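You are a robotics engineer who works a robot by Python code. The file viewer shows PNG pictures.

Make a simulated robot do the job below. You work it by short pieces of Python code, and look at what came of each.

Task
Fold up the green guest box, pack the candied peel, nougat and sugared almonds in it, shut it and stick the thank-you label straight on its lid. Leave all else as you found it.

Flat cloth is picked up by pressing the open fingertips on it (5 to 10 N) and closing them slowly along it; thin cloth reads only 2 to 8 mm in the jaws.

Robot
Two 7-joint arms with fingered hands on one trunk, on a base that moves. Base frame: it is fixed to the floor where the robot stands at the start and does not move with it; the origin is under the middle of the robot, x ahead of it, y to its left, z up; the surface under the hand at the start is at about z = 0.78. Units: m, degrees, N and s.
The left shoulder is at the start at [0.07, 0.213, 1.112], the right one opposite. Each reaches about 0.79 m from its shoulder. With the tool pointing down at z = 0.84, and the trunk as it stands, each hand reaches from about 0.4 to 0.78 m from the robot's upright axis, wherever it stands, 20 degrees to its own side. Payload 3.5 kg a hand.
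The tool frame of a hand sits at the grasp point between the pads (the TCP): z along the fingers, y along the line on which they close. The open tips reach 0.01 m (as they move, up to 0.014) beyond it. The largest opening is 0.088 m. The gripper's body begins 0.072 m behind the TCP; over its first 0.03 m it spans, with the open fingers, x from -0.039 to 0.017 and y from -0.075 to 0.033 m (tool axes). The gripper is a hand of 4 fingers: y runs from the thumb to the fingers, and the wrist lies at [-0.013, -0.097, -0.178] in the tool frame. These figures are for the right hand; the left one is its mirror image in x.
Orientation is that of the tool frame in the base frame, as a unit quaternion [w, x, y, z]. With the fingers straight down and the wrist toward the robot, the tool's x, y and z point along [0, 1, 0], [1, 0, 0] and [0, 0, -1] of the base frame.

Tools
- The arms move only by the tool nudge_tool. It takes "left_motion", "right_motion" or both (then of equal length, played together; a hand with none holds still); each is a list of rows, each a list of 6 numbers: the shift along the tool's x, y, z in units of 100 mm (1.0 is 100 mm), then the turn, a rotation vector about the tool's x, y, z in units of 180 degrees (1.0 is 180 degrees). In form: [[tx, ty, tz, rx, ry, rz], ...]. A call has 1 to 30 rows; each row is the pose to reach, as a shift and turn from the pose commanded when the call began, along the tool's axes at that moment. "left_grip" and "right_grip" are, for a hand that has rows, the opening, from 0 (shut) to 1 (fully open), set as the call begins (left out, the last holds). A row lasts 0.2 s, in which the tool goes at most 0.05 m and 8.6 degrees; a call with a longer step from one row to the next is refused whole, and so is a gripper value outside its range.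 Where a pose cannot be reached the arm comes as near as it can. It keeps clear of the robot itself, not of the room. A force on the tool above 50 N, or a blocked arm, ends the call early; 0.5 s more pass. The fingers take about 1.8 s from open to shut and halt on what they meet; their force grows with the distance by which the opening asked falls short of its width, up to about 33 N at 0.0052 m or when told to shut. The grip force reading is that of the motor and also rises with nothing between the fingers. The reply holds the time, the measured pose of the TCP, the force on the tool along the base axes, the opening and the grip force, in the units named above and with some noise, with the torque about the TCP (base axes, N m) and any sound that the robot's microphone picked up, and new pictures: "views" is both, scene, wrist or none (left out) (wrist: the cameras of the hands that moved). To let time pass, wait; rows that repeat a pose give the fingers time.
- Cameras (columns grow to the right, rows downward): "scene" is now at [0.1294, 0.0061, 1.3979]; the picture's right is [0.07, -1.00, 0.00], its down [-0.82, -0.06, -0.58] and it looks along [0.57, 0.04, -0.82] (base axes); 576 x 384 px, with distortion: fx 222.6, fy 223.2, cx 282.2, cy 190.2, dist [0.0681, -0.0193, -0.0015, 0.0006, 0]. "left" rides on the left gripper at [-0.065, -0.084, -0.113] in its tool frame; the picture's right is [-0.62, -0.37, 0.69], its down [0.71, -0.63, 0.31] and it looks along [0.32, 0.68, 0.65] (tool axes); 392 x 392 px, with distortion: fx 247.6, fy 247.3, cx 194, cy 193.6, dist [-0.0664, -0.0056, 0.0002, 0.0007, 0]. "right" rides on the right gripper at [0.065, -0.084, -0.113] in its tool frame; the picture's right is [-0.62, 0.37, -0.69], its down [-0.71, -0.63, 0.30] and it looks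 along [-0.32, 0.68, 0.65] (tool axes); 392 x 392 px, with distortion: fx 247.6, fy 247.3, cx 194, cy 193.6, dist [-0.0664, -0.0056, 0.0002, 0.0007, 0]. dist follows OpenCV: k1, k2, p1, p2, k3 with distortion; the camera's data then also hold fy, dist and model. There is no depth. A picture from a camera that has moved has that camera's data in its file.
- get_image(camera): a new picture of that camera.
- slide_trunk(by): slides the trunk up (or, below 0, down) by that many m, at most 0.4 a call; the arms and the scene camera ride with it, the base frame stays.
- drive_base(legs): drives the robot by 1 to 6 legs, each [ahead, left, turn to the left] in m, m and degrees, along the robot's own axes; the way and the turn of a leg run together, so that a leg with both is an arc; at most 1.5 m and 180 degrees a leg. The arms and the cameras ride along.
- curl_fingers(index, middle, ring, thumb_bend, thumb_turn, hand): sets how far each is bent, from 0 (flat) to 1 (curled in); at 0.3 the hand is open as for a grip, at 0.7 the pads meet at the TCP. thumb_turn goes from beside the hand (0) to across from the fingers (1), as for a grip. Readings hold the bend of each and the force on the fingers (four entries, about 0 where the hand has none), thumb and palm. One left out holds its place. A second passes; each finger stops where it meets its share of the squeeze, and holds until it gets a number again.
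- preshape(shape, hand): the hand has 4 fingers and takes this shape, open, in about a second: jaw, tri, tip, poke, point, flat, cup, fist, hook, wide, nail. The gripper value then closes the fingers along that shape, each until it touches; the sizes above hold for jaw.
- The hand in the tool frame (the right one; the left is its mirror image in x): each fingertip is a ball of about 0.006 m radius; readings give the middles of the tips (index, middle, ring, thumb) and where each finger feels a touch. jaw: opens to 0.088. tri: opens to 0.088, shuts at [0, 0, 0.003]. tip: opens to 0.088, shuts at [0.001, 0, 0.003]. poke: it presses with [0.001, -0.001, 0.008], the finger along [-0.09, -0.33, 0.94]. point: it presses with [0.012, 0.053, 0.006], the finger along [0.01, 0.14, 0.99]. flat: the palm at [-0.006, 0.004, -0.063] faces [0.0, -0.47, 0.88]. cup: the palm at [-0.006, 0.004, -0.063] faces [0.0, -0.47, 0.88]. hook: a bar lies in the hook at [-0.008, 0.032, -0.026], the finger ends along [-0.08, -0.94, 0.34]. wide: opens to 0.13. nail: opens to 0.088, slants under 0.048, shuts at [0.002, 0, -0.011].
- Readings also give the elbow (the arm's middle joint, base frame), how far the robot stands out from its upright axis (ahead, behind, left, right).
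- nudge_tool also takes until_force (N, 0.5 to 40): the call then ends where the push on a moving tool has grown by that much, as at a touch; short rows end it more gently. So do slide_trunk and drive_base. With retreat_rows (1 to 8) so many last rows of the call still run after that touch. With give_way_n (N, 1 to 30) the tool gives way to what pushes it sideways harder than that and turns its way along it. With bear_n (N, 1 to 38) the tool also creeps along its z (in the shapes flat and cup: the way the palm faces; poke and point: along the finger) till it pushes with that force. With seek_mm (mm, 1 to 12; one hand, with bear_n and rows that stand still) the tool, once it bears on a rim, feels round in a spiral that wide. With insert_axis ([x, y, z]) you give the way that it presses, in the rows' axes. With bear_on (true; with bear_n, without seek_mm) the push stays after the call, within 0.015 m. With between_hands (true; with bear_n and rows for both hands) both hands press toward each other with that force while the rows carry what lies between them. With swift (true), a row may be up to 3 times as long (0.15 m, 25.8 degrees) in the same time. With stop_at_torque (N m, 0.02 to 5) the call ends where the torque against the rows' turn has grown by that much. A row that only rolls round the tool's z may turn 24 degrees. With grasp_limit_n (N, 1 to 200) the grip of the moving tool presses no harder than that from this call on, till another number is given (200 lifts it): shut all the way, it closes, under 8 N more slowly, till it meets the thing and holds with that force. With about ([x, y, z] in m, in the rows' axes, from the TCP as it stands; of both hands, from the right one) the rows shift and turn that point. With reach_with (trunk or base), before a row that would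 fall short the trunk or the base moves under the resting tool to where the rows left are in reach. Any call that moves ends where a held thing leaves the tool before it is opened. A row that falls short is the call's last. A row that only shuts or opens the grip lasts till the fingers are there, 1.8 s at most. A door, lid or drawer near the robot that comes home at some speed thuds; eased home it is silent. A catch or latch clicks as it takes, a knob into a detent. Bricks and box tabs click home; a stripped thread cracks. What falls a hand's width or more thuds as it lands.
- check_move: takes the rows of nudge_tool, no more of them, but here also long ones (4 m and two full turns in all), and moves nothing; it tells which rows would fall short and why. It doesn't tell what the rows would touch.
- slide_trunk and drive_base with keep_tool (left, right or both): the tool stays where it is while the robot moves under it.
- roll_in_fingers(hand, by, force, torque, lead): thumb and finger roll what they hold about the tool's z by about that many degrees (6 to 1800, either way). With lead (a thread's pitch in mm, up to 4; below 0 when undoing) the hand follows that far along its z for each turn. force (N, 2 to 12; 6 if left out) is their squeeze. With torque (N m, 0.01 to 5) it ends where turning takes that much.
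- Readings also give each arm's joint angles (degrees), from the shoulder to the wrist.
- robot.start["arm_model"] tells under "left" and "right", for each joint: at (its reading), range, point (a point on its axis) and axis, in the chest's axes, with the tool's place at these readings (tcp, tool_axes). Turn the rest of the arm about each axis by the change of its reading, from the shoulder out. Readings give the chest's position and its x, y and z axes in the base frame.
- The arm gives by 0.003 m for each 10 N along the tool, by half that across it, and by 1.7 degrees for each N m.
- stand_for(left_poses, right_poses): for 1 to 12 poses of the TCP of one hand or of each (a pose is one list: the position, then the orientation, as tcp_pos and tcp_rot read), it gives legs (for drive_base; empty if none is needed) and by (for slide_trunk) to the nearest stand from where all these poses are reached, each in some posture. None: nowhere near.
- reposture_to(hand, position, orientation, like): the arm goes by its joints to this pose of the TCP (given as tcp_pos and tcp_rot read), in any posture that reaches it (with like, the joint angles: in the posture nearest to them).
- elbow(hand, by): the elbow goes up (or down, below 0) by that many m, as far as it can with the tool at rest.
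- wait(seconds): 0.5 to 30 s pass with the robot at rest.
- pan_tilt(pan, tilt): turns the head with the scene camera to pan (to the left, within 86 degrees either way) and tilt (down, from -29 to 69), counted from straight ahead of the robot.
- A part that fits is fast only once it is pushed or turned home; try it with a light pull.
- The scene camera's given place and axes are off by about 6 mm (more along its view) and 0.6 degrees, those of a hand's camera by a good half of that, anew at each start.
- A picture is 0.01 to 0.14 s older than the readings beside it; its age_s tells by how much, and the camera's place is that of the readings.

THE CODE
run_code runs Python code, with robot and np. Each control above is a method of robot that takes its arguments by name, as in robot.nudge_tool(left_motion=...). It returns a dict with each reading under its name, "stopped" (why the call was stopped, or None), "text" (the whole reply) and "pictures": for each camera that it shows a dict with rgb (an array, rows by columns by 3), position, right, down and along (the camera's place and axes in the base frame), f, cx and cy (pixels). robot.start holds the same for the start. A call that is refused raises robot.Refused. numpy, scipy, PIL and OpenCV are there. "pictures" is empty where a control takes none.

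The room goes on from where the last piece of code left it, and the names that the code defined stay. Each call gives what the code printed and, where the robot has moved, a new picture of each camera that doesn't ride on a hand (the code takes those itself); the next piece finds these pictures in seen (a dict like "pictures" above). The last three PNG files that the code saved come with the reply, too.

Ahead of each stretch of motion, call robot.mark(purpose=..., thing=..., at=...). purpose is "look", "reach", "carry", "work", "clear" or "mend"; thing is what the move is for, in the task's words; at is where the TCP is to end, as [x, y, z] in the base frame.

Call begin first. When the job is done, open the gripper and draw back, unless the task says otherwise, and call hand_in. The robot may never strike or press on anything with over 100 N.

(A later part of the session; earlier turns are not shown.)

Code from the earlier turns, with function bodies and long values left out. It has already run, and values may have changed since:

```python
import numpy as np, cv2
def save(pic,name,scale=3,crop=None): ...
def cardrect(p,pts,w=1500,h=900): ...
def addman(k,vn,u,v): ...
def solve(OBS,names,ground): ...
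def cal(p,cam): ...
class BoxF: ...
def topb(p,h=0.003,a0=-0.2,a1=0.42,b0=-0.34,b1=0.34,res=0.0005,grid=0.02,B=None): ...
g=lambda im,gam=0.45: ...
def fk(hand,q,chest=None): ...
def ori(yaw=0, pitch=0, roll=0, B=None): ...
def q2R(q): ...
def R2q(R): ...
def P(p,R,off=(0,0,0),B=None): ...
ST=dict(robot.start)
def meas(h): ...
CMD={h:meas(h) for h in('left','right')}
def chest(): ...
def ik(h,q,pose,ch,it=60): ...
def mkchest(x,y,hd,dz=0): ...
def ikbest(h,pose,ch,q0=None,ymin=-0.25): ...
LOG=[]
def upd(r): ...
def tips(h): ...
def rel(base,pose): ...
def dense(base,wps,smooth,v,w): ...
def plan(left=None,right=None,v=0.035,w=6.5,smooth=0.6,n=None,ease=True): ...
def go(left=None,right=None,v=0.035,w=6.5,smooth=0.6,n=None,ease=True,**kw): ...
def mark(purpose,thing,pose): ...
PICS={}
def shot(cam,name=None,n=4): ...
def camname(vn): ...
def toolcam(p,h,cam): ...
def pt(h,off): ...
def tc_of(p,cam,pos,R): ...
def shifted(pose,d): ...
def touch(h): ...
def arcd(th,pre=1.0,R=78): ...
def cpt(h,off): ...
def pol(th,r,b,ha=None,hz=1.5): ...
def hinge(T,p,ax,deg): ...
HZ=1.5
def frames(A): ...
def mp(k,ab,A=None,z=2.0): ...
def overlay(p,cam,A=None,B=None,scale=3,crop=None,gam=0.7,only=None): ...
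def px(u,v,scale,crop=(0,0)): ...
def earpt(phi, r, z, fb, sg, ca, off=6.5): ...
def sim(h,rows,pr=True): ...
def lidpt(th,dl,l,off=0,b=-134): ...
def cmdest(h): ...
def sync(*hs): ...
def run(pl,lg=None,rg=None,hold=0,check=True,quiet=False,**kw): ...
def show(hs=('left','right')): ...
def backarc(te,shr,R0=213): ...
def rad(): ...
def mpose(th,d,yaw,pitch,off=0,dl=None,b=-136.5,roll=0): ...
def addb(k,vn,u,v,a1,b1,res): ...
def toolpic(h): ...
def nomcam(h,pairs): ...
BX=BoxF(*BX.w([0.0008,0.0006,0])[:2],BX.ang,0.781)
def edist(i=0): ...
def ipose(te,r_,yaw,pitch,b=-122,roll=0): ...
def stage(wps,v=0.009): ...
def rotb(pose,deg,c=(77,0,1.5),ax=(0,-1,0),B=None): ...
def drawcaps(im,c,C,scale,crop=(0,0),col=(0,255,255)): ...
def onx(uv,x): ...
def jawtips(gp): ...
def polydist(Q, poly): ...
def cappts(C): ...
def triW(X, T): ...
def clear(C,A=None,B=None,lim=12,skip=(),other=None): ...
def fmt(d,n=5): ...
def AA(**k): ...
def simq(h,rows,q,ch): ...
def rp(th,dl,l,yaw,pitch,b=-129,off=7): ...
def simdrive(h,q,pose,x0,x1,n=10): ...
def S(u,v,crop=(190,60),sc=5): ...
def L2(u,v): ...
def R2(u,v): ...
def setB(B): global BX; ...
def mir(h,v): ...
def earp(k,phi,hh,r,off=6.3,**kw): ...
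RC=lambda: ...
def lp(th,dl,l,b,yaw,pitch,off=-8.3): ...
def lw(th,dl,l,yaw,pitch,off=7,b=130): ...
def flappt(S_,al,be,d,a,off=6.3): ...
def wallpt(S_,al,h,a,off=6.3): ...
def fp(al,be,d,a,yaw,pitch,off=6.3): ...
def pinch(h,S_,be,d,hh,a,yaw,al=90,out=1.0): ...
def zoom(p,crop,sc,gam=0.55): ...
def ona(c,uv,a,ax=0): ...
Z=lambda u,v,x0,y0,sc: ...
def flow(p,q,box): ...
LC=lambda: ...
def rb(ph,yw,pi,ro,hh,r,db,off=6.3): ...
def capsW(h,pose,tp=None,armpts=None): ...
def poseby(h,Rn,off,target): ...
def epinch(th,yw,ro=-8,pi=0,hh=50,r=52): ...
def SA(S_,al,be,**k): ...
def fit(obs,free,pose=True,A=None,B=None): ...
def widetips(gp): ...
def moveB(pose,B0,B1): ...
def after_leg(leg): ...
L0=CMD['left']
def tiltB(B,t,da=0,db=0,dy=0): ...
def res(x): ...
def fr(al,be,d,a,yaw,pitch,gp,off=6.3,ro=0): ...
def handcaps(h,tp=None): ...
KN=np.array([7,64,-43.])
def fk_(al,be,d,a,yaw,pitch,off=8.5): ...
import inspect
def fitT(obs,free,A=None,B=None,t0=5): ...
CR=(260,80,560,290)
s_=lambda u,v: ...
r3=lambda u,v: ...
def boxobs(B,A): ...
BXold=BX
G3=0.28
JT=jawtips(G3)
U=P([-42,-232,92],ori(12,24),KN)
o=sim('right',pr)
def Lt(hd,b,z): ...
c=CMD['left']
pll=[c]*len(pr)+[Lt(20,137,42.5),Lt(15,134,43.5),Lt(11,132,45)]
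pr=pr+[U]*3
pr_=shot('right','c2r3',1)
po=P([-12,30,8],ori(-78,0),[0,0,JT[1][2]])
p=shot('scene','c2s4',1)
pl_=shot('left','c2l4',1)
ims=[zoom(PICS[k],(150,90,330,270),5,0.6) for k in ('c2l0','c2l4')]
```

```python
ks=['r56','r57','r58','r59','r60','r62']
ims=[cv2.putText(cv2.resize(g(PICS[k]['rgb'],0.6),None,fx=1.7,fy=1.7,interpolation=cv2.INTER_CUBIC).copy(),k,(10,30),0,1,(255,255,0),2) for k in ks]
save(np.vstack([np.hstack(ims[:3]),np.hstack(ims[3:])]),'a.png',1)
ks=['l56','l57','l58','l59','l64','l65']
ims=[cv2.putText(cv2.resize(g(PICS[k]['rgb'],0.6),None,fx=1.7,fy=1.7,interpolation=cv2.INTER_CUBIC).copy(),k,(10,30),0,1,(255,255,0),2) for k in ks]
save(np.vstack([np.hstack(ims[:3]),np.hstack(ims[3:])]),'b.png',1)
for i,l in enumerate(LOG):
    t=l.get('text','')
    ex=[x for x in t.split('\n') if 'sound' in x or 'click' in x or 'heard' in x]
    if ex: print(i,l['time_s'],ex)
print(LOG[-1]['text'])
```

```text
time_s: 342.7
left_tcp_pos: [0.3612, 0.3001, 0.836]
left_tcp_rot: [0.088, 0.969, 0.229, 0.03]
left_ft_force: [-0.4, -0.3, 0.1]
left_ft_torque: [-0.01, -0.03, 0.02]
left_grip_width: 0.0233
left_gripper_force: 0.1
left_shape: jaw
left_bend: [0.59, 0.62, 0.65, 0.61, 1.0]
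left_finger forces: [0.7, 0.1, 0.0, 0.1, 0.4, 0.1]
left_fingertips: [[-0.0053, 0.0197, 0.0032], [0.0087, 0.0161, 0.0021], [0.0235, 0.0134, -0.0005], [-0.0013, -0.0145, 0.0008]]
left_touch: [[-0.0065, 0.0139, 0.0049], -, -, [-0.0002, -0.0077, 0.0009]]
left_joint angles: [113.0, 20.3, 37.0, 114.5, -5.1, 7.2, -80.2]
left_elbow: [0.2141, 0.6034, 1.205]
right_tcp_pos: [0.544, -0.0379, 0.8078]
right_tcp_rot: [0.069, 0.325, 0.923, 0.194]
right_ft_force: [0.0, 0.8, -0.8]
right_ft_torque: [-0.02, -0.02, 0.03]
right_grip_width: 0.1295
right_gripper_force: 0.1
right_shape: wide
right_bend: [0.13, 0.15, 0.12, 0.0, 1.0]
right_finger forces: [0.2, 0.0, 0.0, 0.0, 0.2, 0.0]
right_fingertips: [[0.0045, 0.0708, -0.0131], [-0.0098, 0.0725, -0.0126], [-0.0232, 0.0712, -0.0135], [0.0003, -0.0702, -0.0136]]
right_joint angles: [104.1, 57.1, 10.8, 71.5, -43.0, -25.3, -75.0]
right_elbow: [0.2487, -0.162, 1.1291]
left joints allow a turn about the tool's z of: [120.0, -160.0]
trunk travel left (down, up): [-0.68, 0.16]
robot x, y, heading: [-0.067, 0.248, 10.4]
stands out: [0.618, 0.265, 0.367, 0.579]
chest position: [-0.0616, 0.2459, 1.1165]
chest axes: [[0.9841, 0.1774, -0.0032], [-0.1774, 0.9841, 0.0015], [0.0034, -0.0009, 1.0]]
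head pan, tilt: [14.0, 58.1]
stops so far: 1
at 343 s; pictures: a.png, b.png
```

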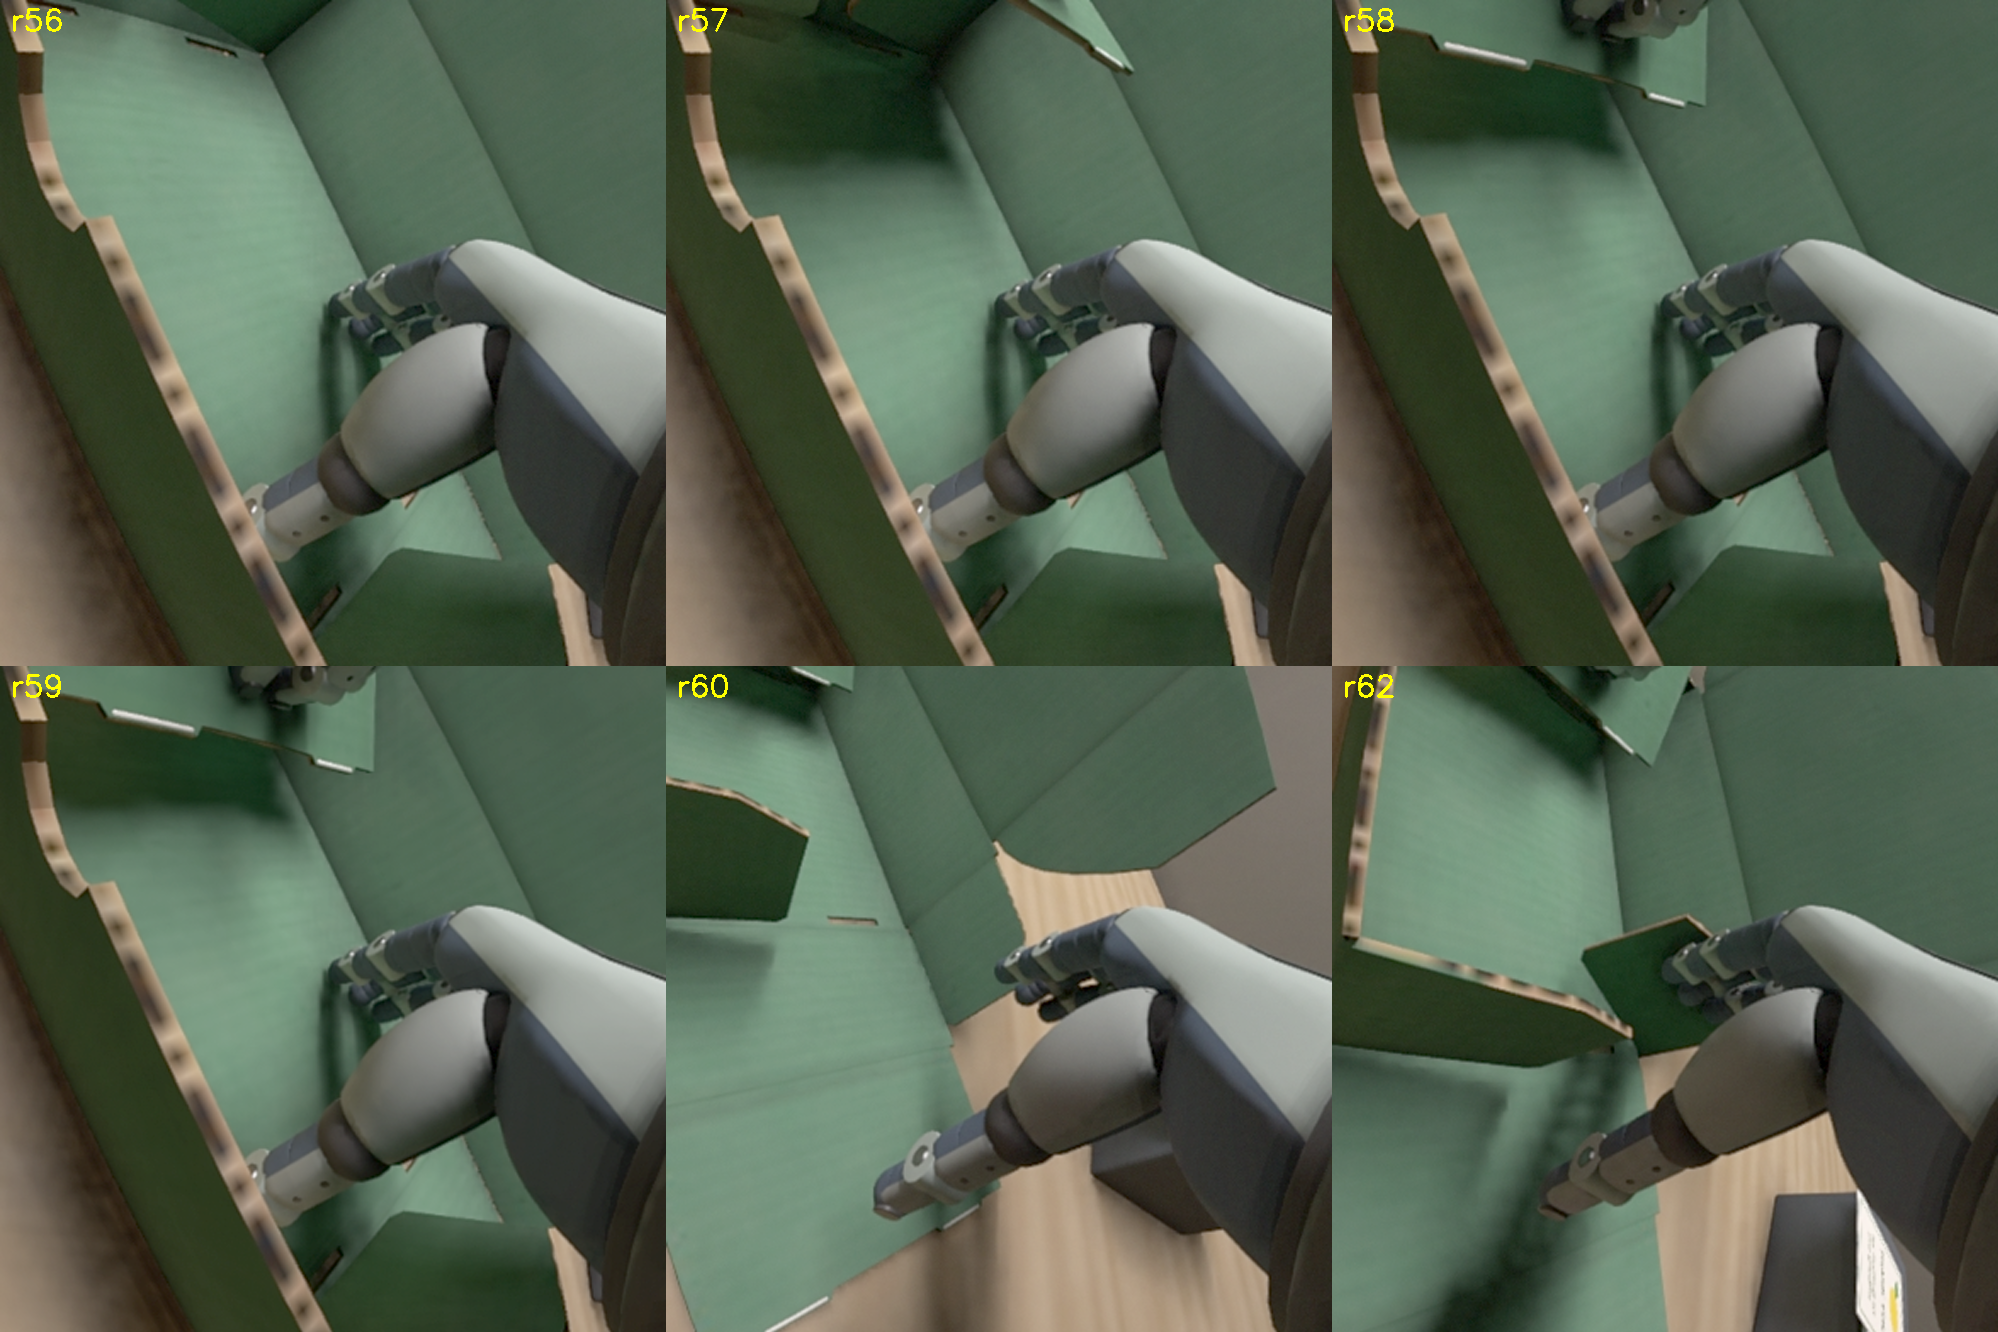

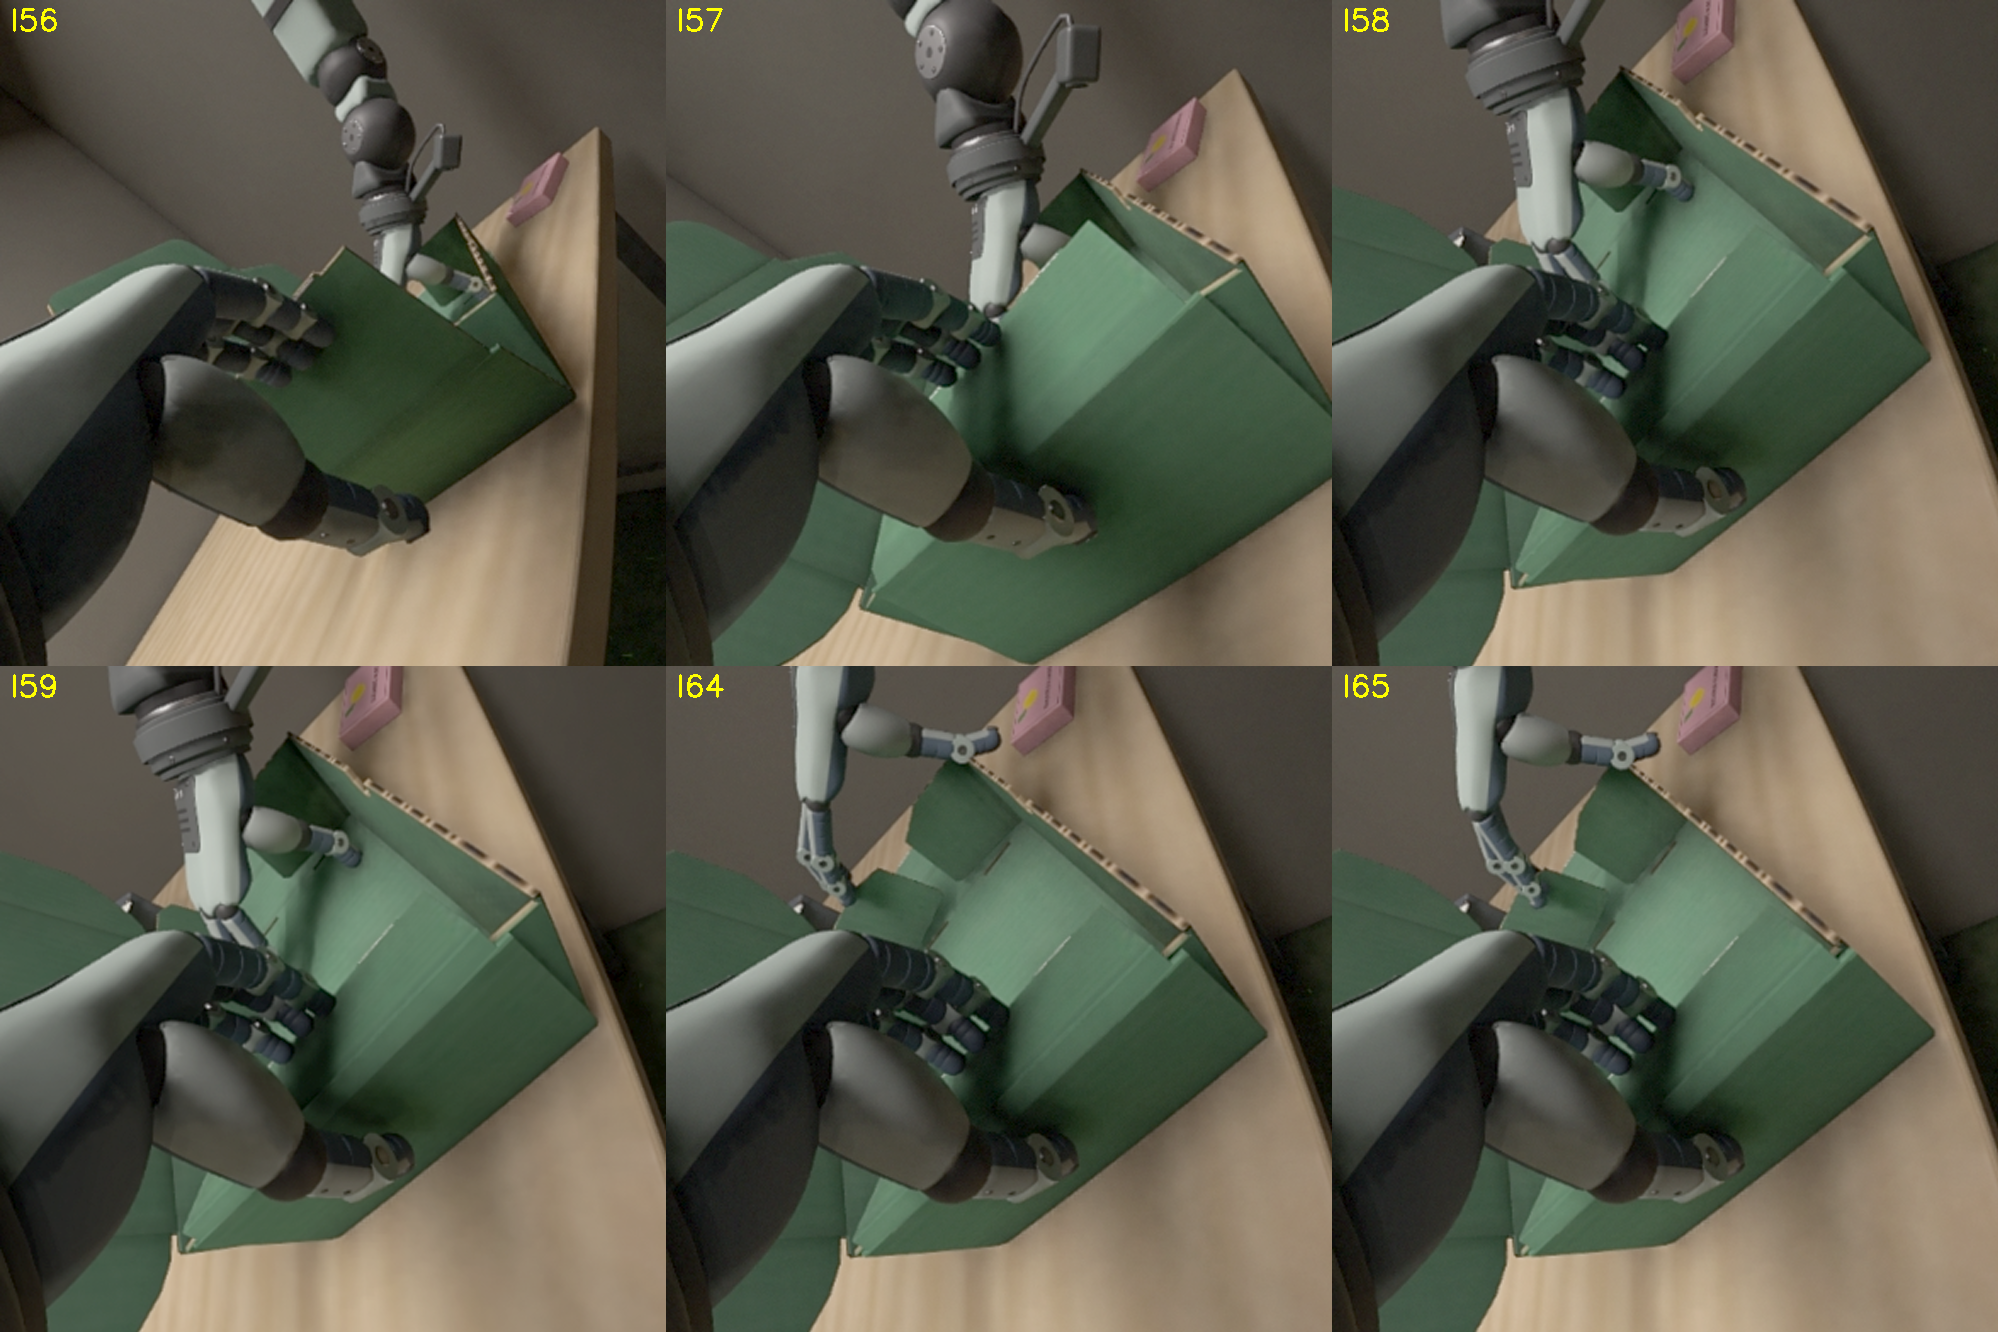

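```python
ks=['r66','r67','r68','r69','r70','l68']
ims=[cv2.putText(cv2.resize(g(PICS[k]['rgb'],0.6),None,fx=1.7,fy=1.7,interpolation=cv2.INTER_CUBIC).copy(),k,(10,30),0,1,(255,255,0),2) for k in ks]
save(np.vstack([np.hstack(ims[:3]),np.hstack(ims[3:])]),'a.png',1)
save(np.vstack([zoom(PICS['r59'],(30,0,240,80),8,0.7),zoom(PICS['r56'],(30,0,240,80),8,0.7)]),'b.png',1)
```

```text
at 343 s; pictures: a.png, b.png
```

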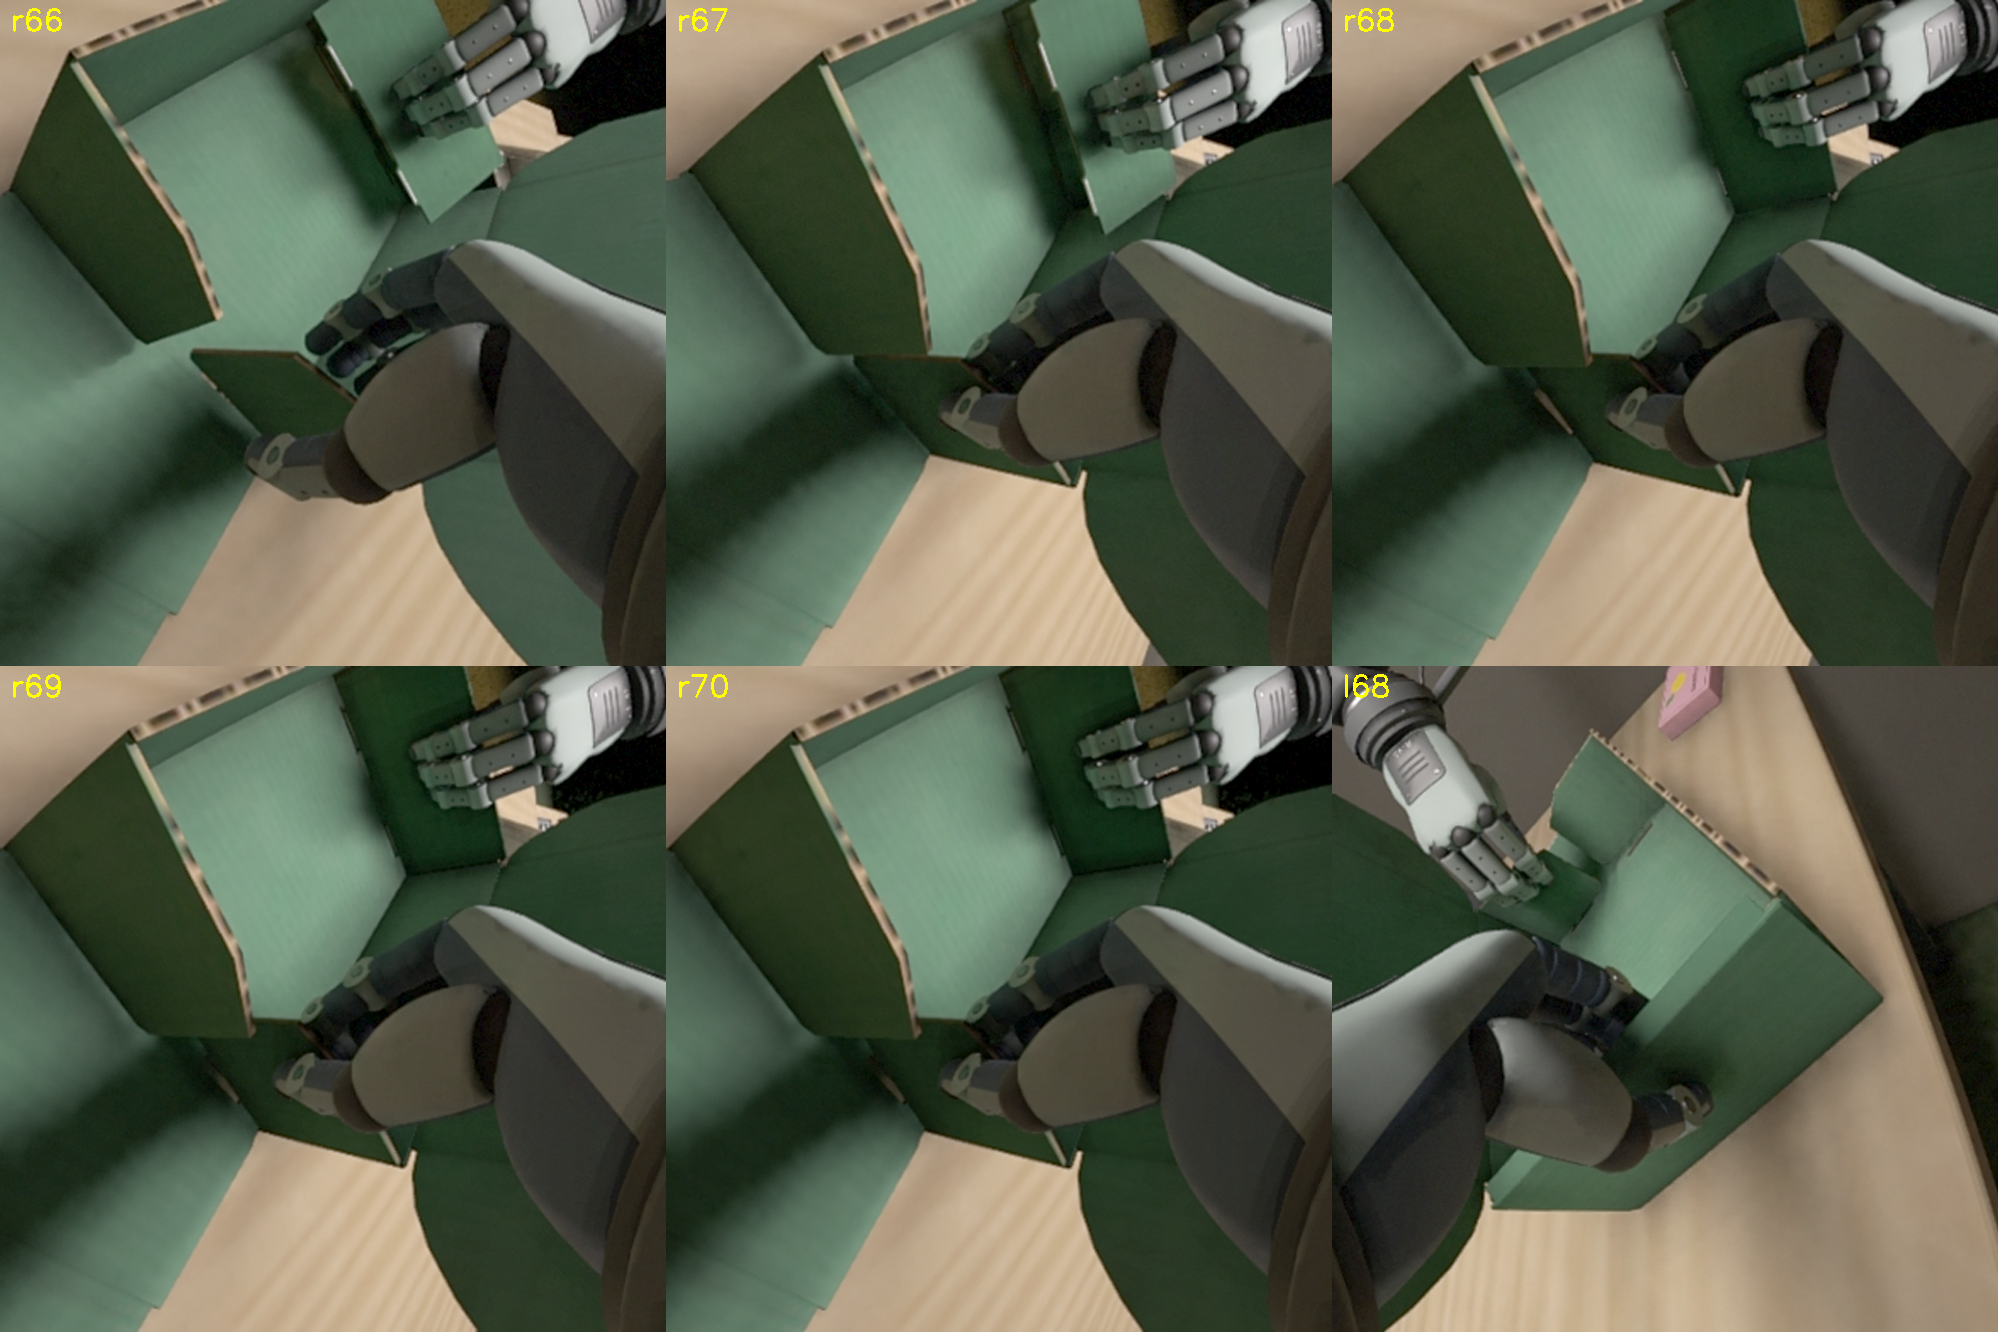

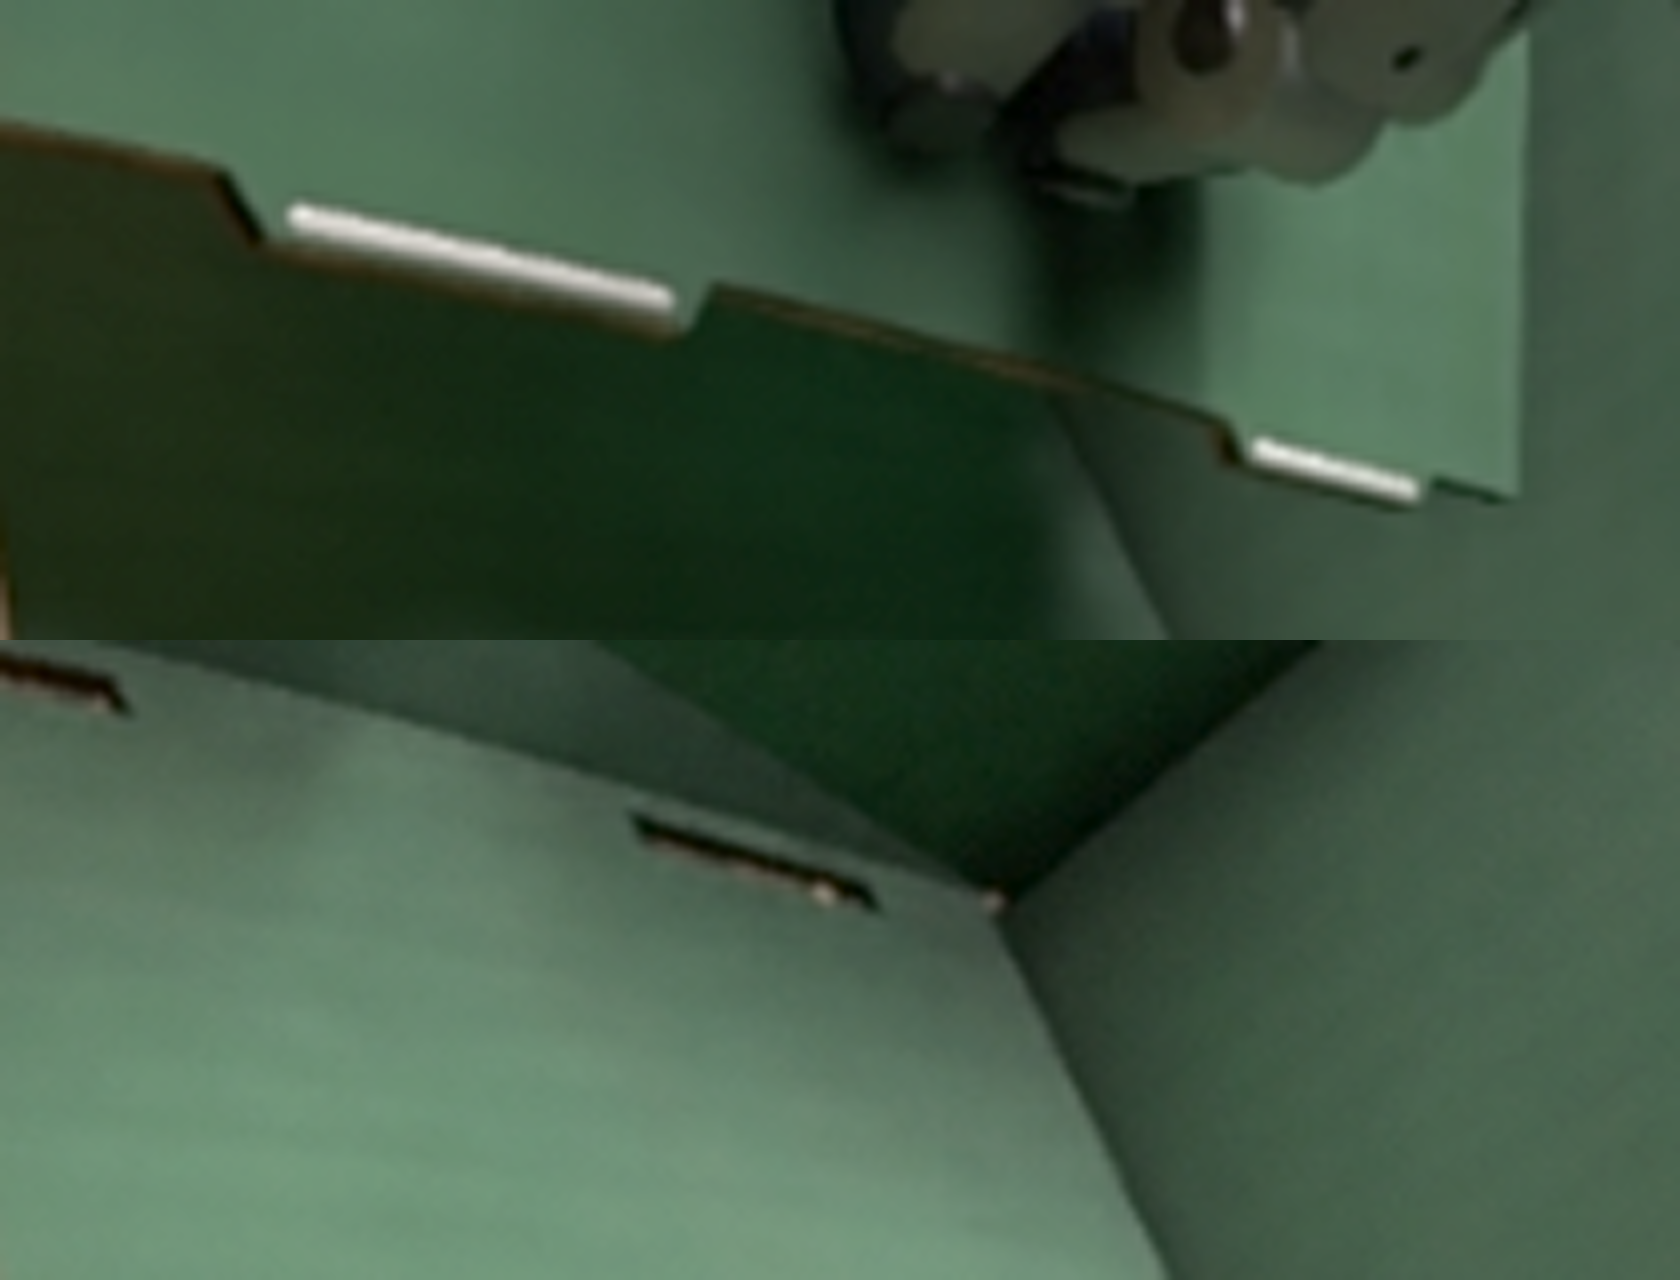

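```python
ims=[zoom(PICS[k],(185,0,255,135),9,0.5) for k in ('r68','r69','r70')]
save(np.hstack(ims),'a.png',1)
ims=[zoom(PICS[k],(200,110,300,190),9,0.6) for k in ('l68','l69')]
ims2=[zoom(PICS[k],(60,270,160,350),9,0.6) for k in ('l68','l69')]
save(np.vstack([np.hstack(ims),np.hstack(ims2)]),'b.png',1)
for i,l in enumerate(LOG[-22:]):
    print(len(LOG)-22+i,l['time_s'],l['left_grip_width'],l['left_finger forces'],np.round(l['left_ft_force'],1),np.round(l['left_tcp_pos'],4))
```

```text
109 306.8 0.0487 [0.0, 1.1, 0.0, 0.0, 0.0, 0.0] [ 0.  -1.9  0.9] [0.3446 0.1646 0.843 ]
110 307.8 0.0487 [0.0, 1.0, 0.0, 0.1, 0.0, 0.1] [-0.1 -0.5  0.9] [0.3449 0.1656 0.8433]
111 308.7 0.0487 [0.3, 0.4, 0.1, 0.1, 0.1, 0.0] [0.6 0.1 0.8] [0.3451 0.1657 0.8446]
112 312.5 0.0481 [0.2, 0.3, 0.0, 0.0, 0.1, 0.0] [0.9 0.3 0.4] [0.3448 0.1638 0.8449]
113 314.4 0.0486 [0.6, 0.1, 0.0, 0.0, 0.1, 0.0] [ 0.6 -0.7 -0.2] [0.3449 0.1639 0.8448]
114 316.1 0.0486 [0.4, 0.5, 0.1, 0.0, 0.3, 0.0] [0.3 0.8 1. ] [0.3447 0.164  0.845 ]
115 317.1 0.0476 [0.0, 0.7, 0.0, 0.1, 0.9, 0.1] [-0.7  0.6  1.5] [0.3451 0.1624 0.8414]
116 318.9 0.029 [1.7, 0.4, 0.0, 0.0, 3.3, 0.1] [-1.4  1.3  0. ] [0.342  0.1665 0.8343]
117 320.1 0.0173 [2.2, 1.0, 0.0, 0.0, 2.6, 0.1] [ 0.4 -0.4 -1.3] [0.3402 0.1717 0.832 ]
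118 322.4 0.0125 [8.2, 3.8, 1.2, 0.1, 14.4, 0.0] [-0.9  0.8 -0.2] [0.3388 0.1729 0.8319]
119 323.2 0.0096 [14.9, 7.9, 3.7, 0.1, 27.6, 0.0] [ 0.   0.5 -0.8] [0.3388 0.1727 0.832 ]
120 324.9 0.0091 [14.9, 8.3, 3.9, 0.0, 27.9, 0.0] [0.  0.1 0.5] [0.3626 0.2962 0.8316]
121 326.5 0.009 [15.9, 7.6, 3.2, 0.0, 26.8, 0.1] [-0.3 -0.2 -0.1] [0.3617 0.296  0.8317]
122 329.1 0.009 [17.3, 6.9, 2.8, 0.1, 27.1, 0.0] [ 0.1 -0.6  0.9] [0.3618 0.296  0.8316]
123 331.8 0.0089 [16.9, 6.8, 3.1, 0.1, 27.1, 0.0] [-0.6  0.8  0.3] [0.3616 0.2961 0.8317]
124 333.5 0.0095 [15.8, 7.1, 3.7, 0.0, 25.5, 0.0] [-0.6 -1.7  2.1] [0.3587 0.3021 0.8297]
125 334.7 0.0096 [16.3, 7.6, 3.6, 0.1, 25.6, 0.0] [-0.4 -0.9  7.2] [0.3555 0.3074 0.8279]
126 337.0 0.0085 [17.5, 5.7, 3.2, 0.0, 25.3, 0.1] [0.5 0.7 6.6] [0.3552 0.3076 0.8284]
127 338.6 0.0081 [18.1, 5.3, 1.0, 0.0, 24.5, 0.1] [-0.3  0.8  3.5] [0.3633 0.2975 0.8293]
128 340.0 0.0088 [19.2, 5.8, 2.2, 0.0, 25.8, 0.0] [-1.5 -0.4  6.3] [0.356  0.307  0.8262]
129 341.7 0.0087 [18.3, 5.1, 1.4, 0.0, 24.9, 0.0] [-1.4 -0.2  5.3] [0.3622 0.3011 0.8272]
130 342.7 0.0233 [0.7, 0.1, 0.0, 0.1, 0.4, 0.1] [-0.4 -0.3  0.1] [0.3612 0.3001 0.836 ]
at 343 s; pictures: a.png, b.png
```

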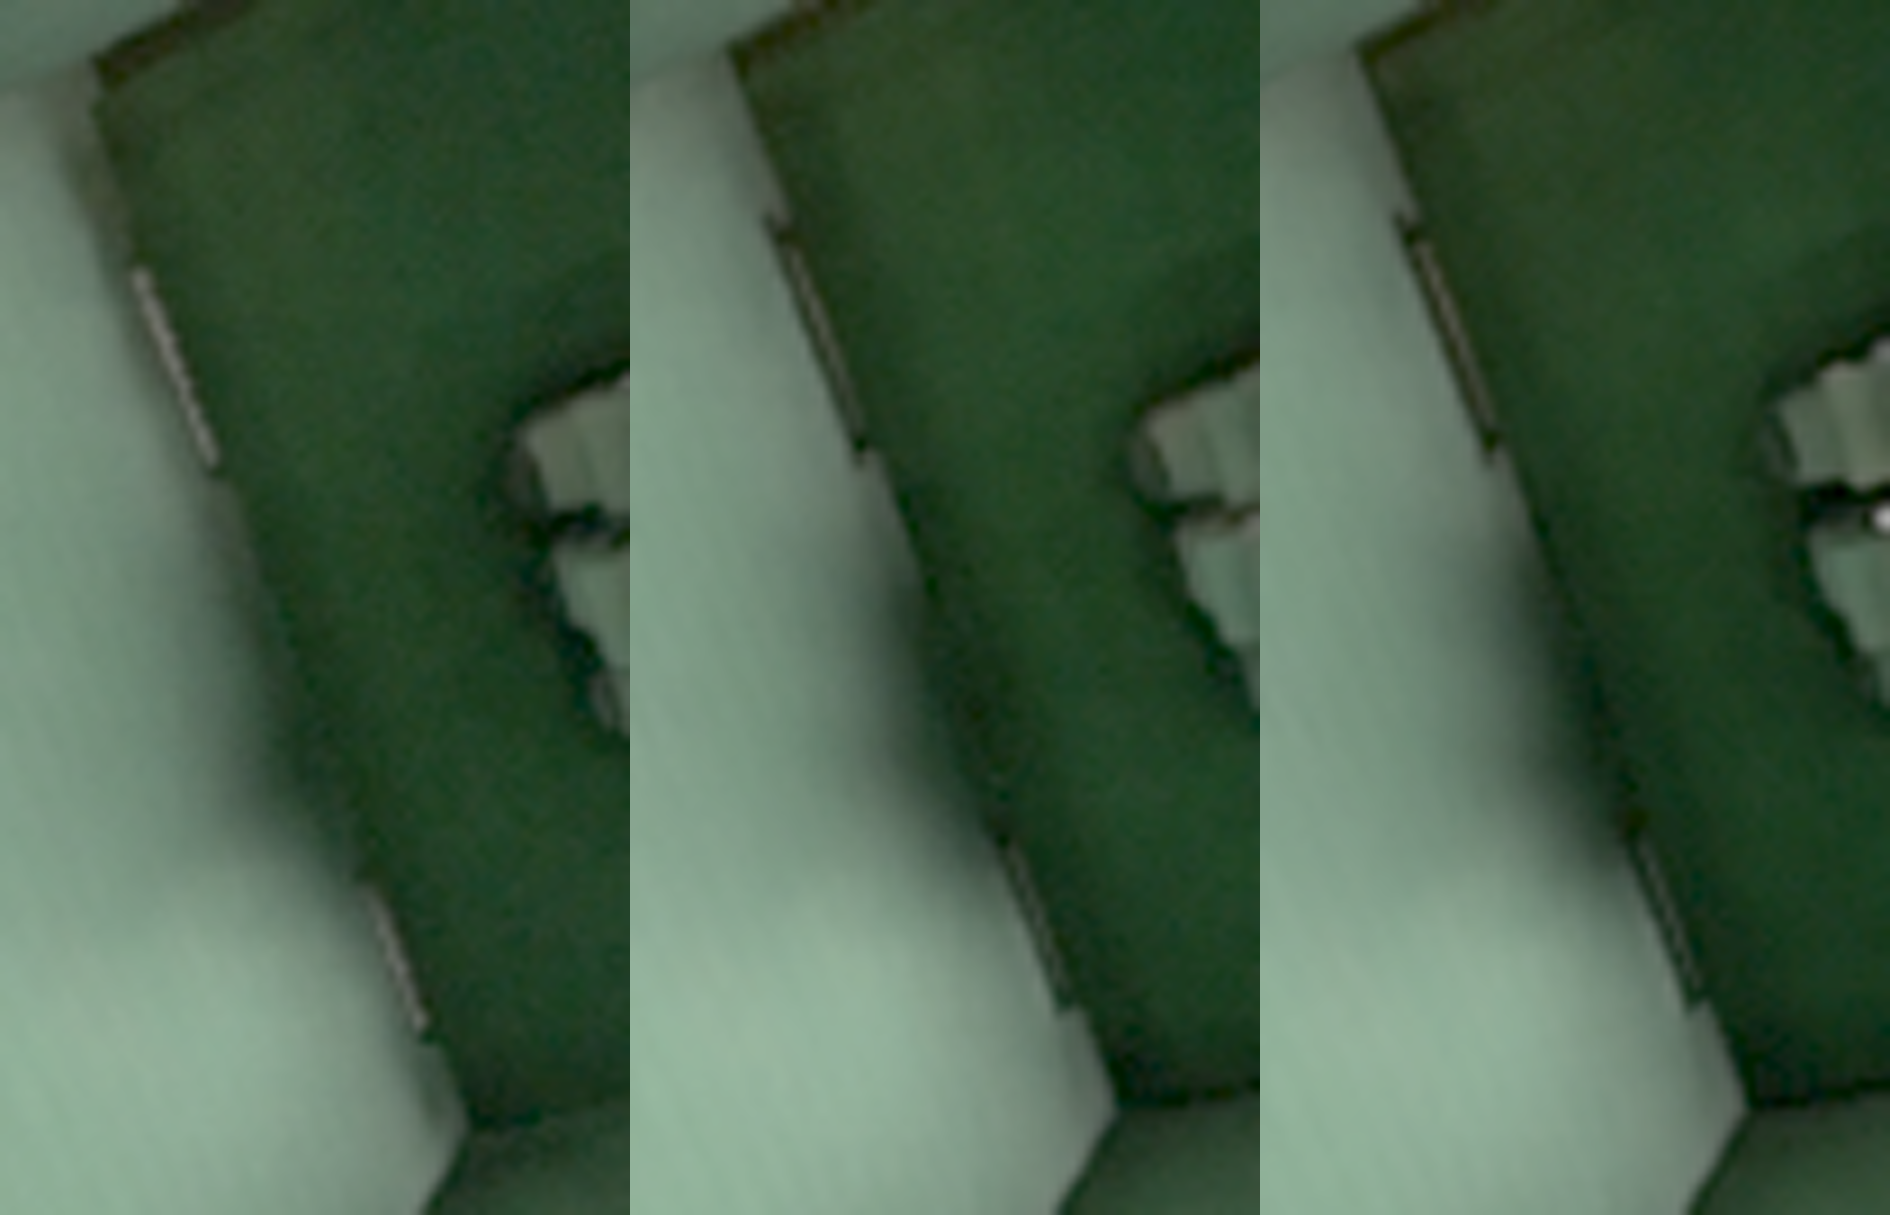

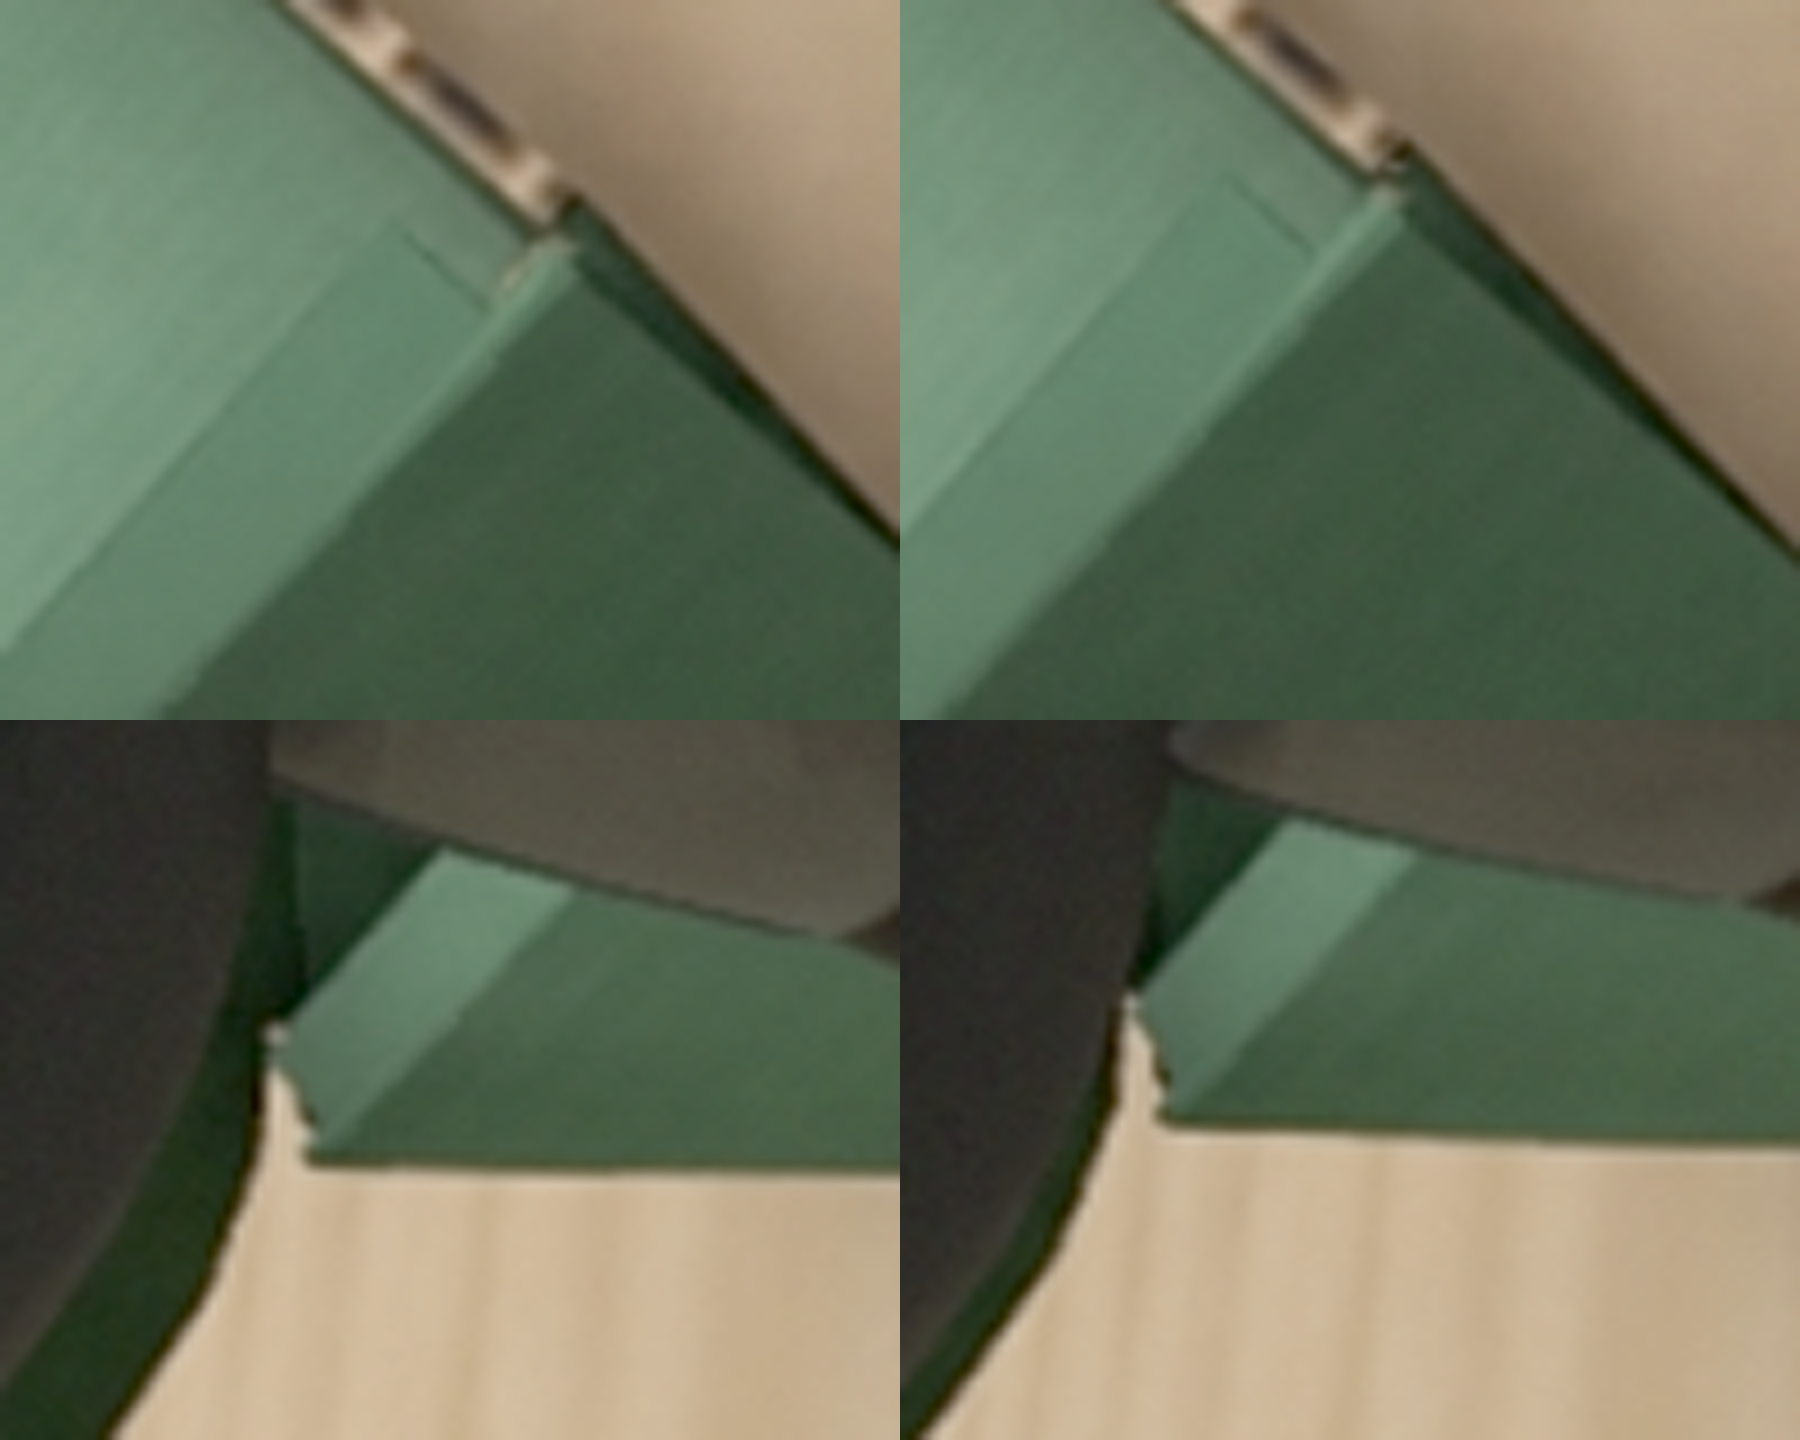

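```python
p=PICS['c2s4']; pl_=PICS['c2l4']
obs=[(p,'scene','front',(-155,117.5),s_(338,762)),(p,'scene','base',(-77,120,0),s_(343,803)),(p,'scene','front',(-155,-117.5),s_(818,612)),(p,'scene','base',(-77,-120,0),s_(778,670)),
(p,'scene','back',(156,-117.5),s_(650,368)),(p,'scene','s2R',(70.5,-281),s_(930,342)),(p,'scene','sideR',(-77.5,-198),s_(942,620)),(p,'scene','wingR',(274,-179),s_(838,157)),
(pl_,'left','base',(-77.5,121,0),r3(934,545)),(pl_,'left','base',(77.5,121,0),r3(580,1013)),(pl_,'left','sideL',(77.5,198,0),r3(325,1070)),(pl_,'left','sideL',(-77.5,198,0),r3(792,388)),(pl_,'left','front',(-155,-117.5,1),r3(352,198)),(pl_,'left','front',(-155,117.5,0),r3(779,366)),(pl_,'left','base',(-75,-115,2.5),r3(482,308))]
A1,B1,x=fitT(obs,['sideR','sideL','front','lid','back'],t0=11)
save(overlay(pl_,'left',dict(A1,s1L=79,s2L=79),B1,3),'a.png',1)
for a,b,r_,n in handcaps('left',jawtips(0.1)): print(n,np.round(a),np.round(b),r_)
print(HZ)
```

```text
fit {'sideR': 5.2, 'sideL': 88.7, 'front': 88.6, 'lid': 4.5, 'back': 88.7} tilt,da,db,dyaw [13.9 -2.2  1.3 -0.7] res [0.4 0.9 0.6 0.1 0.8 0.1 0.7 1.  1.1 0.3 0.6 0.7 2.1 0.7 1.9]
idx1 [ -9.  29. -54.] [ -7.  26. -26.] 9.5
idx2 [ -7.  26. -26.] [-6. 18. -8.] 7.5
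idx3 [-6. 18. -8.] [-5. 10.  4.] 6.2
mid1 [  9.  29. -54.] [  9.  26. -26.] 9.5
mid2 [  9.  26. -26.] [ 9. 18. -8.] 7.5
mid3 [ 9. 18. -8.] [ 9. 10.  4.] 6.2
ring1 [ 27.  29. -54.] [ 25.  28. -27.] 9.5
ring2 [ 25.  28. -27.] [24. 20. -9.] 7.5
ring3 [24. 20. -9.] [23. 10.  1.] 6.2
palm [ -6.  25. -62.] [  -0.  -45. -112.] 14
palm [ 10.  25. -62.] [  11.  -45. -112.] 14
palm [ 25.  25. -62.] [  22.  -45. -112.] 14
thenar [ -2.  -9. -66.] [ -1. -13. -46.] 16
th1 [ -1. -13. -46.] [ -1. -16. -33.] 12
th2 [ -1. -16. -33.] [ -0. -15.  -9.] 9
th3 [ -0. -15.  -9.] [ -0. -11.   4.] 6.3
ring_ [  13.  -62. -132.] [  13.  -66. -137.] 34
wrist [  13.  -90. -169.] [  13.  -97. -178.] 45
cam [ -68.  -91. -120.] [ -68.  -92. -120.] 19
brk [ -10.  -70. -138.] [ -66.  -97. -130.] 10
1.5
at 343 s; pictures: a.png
```

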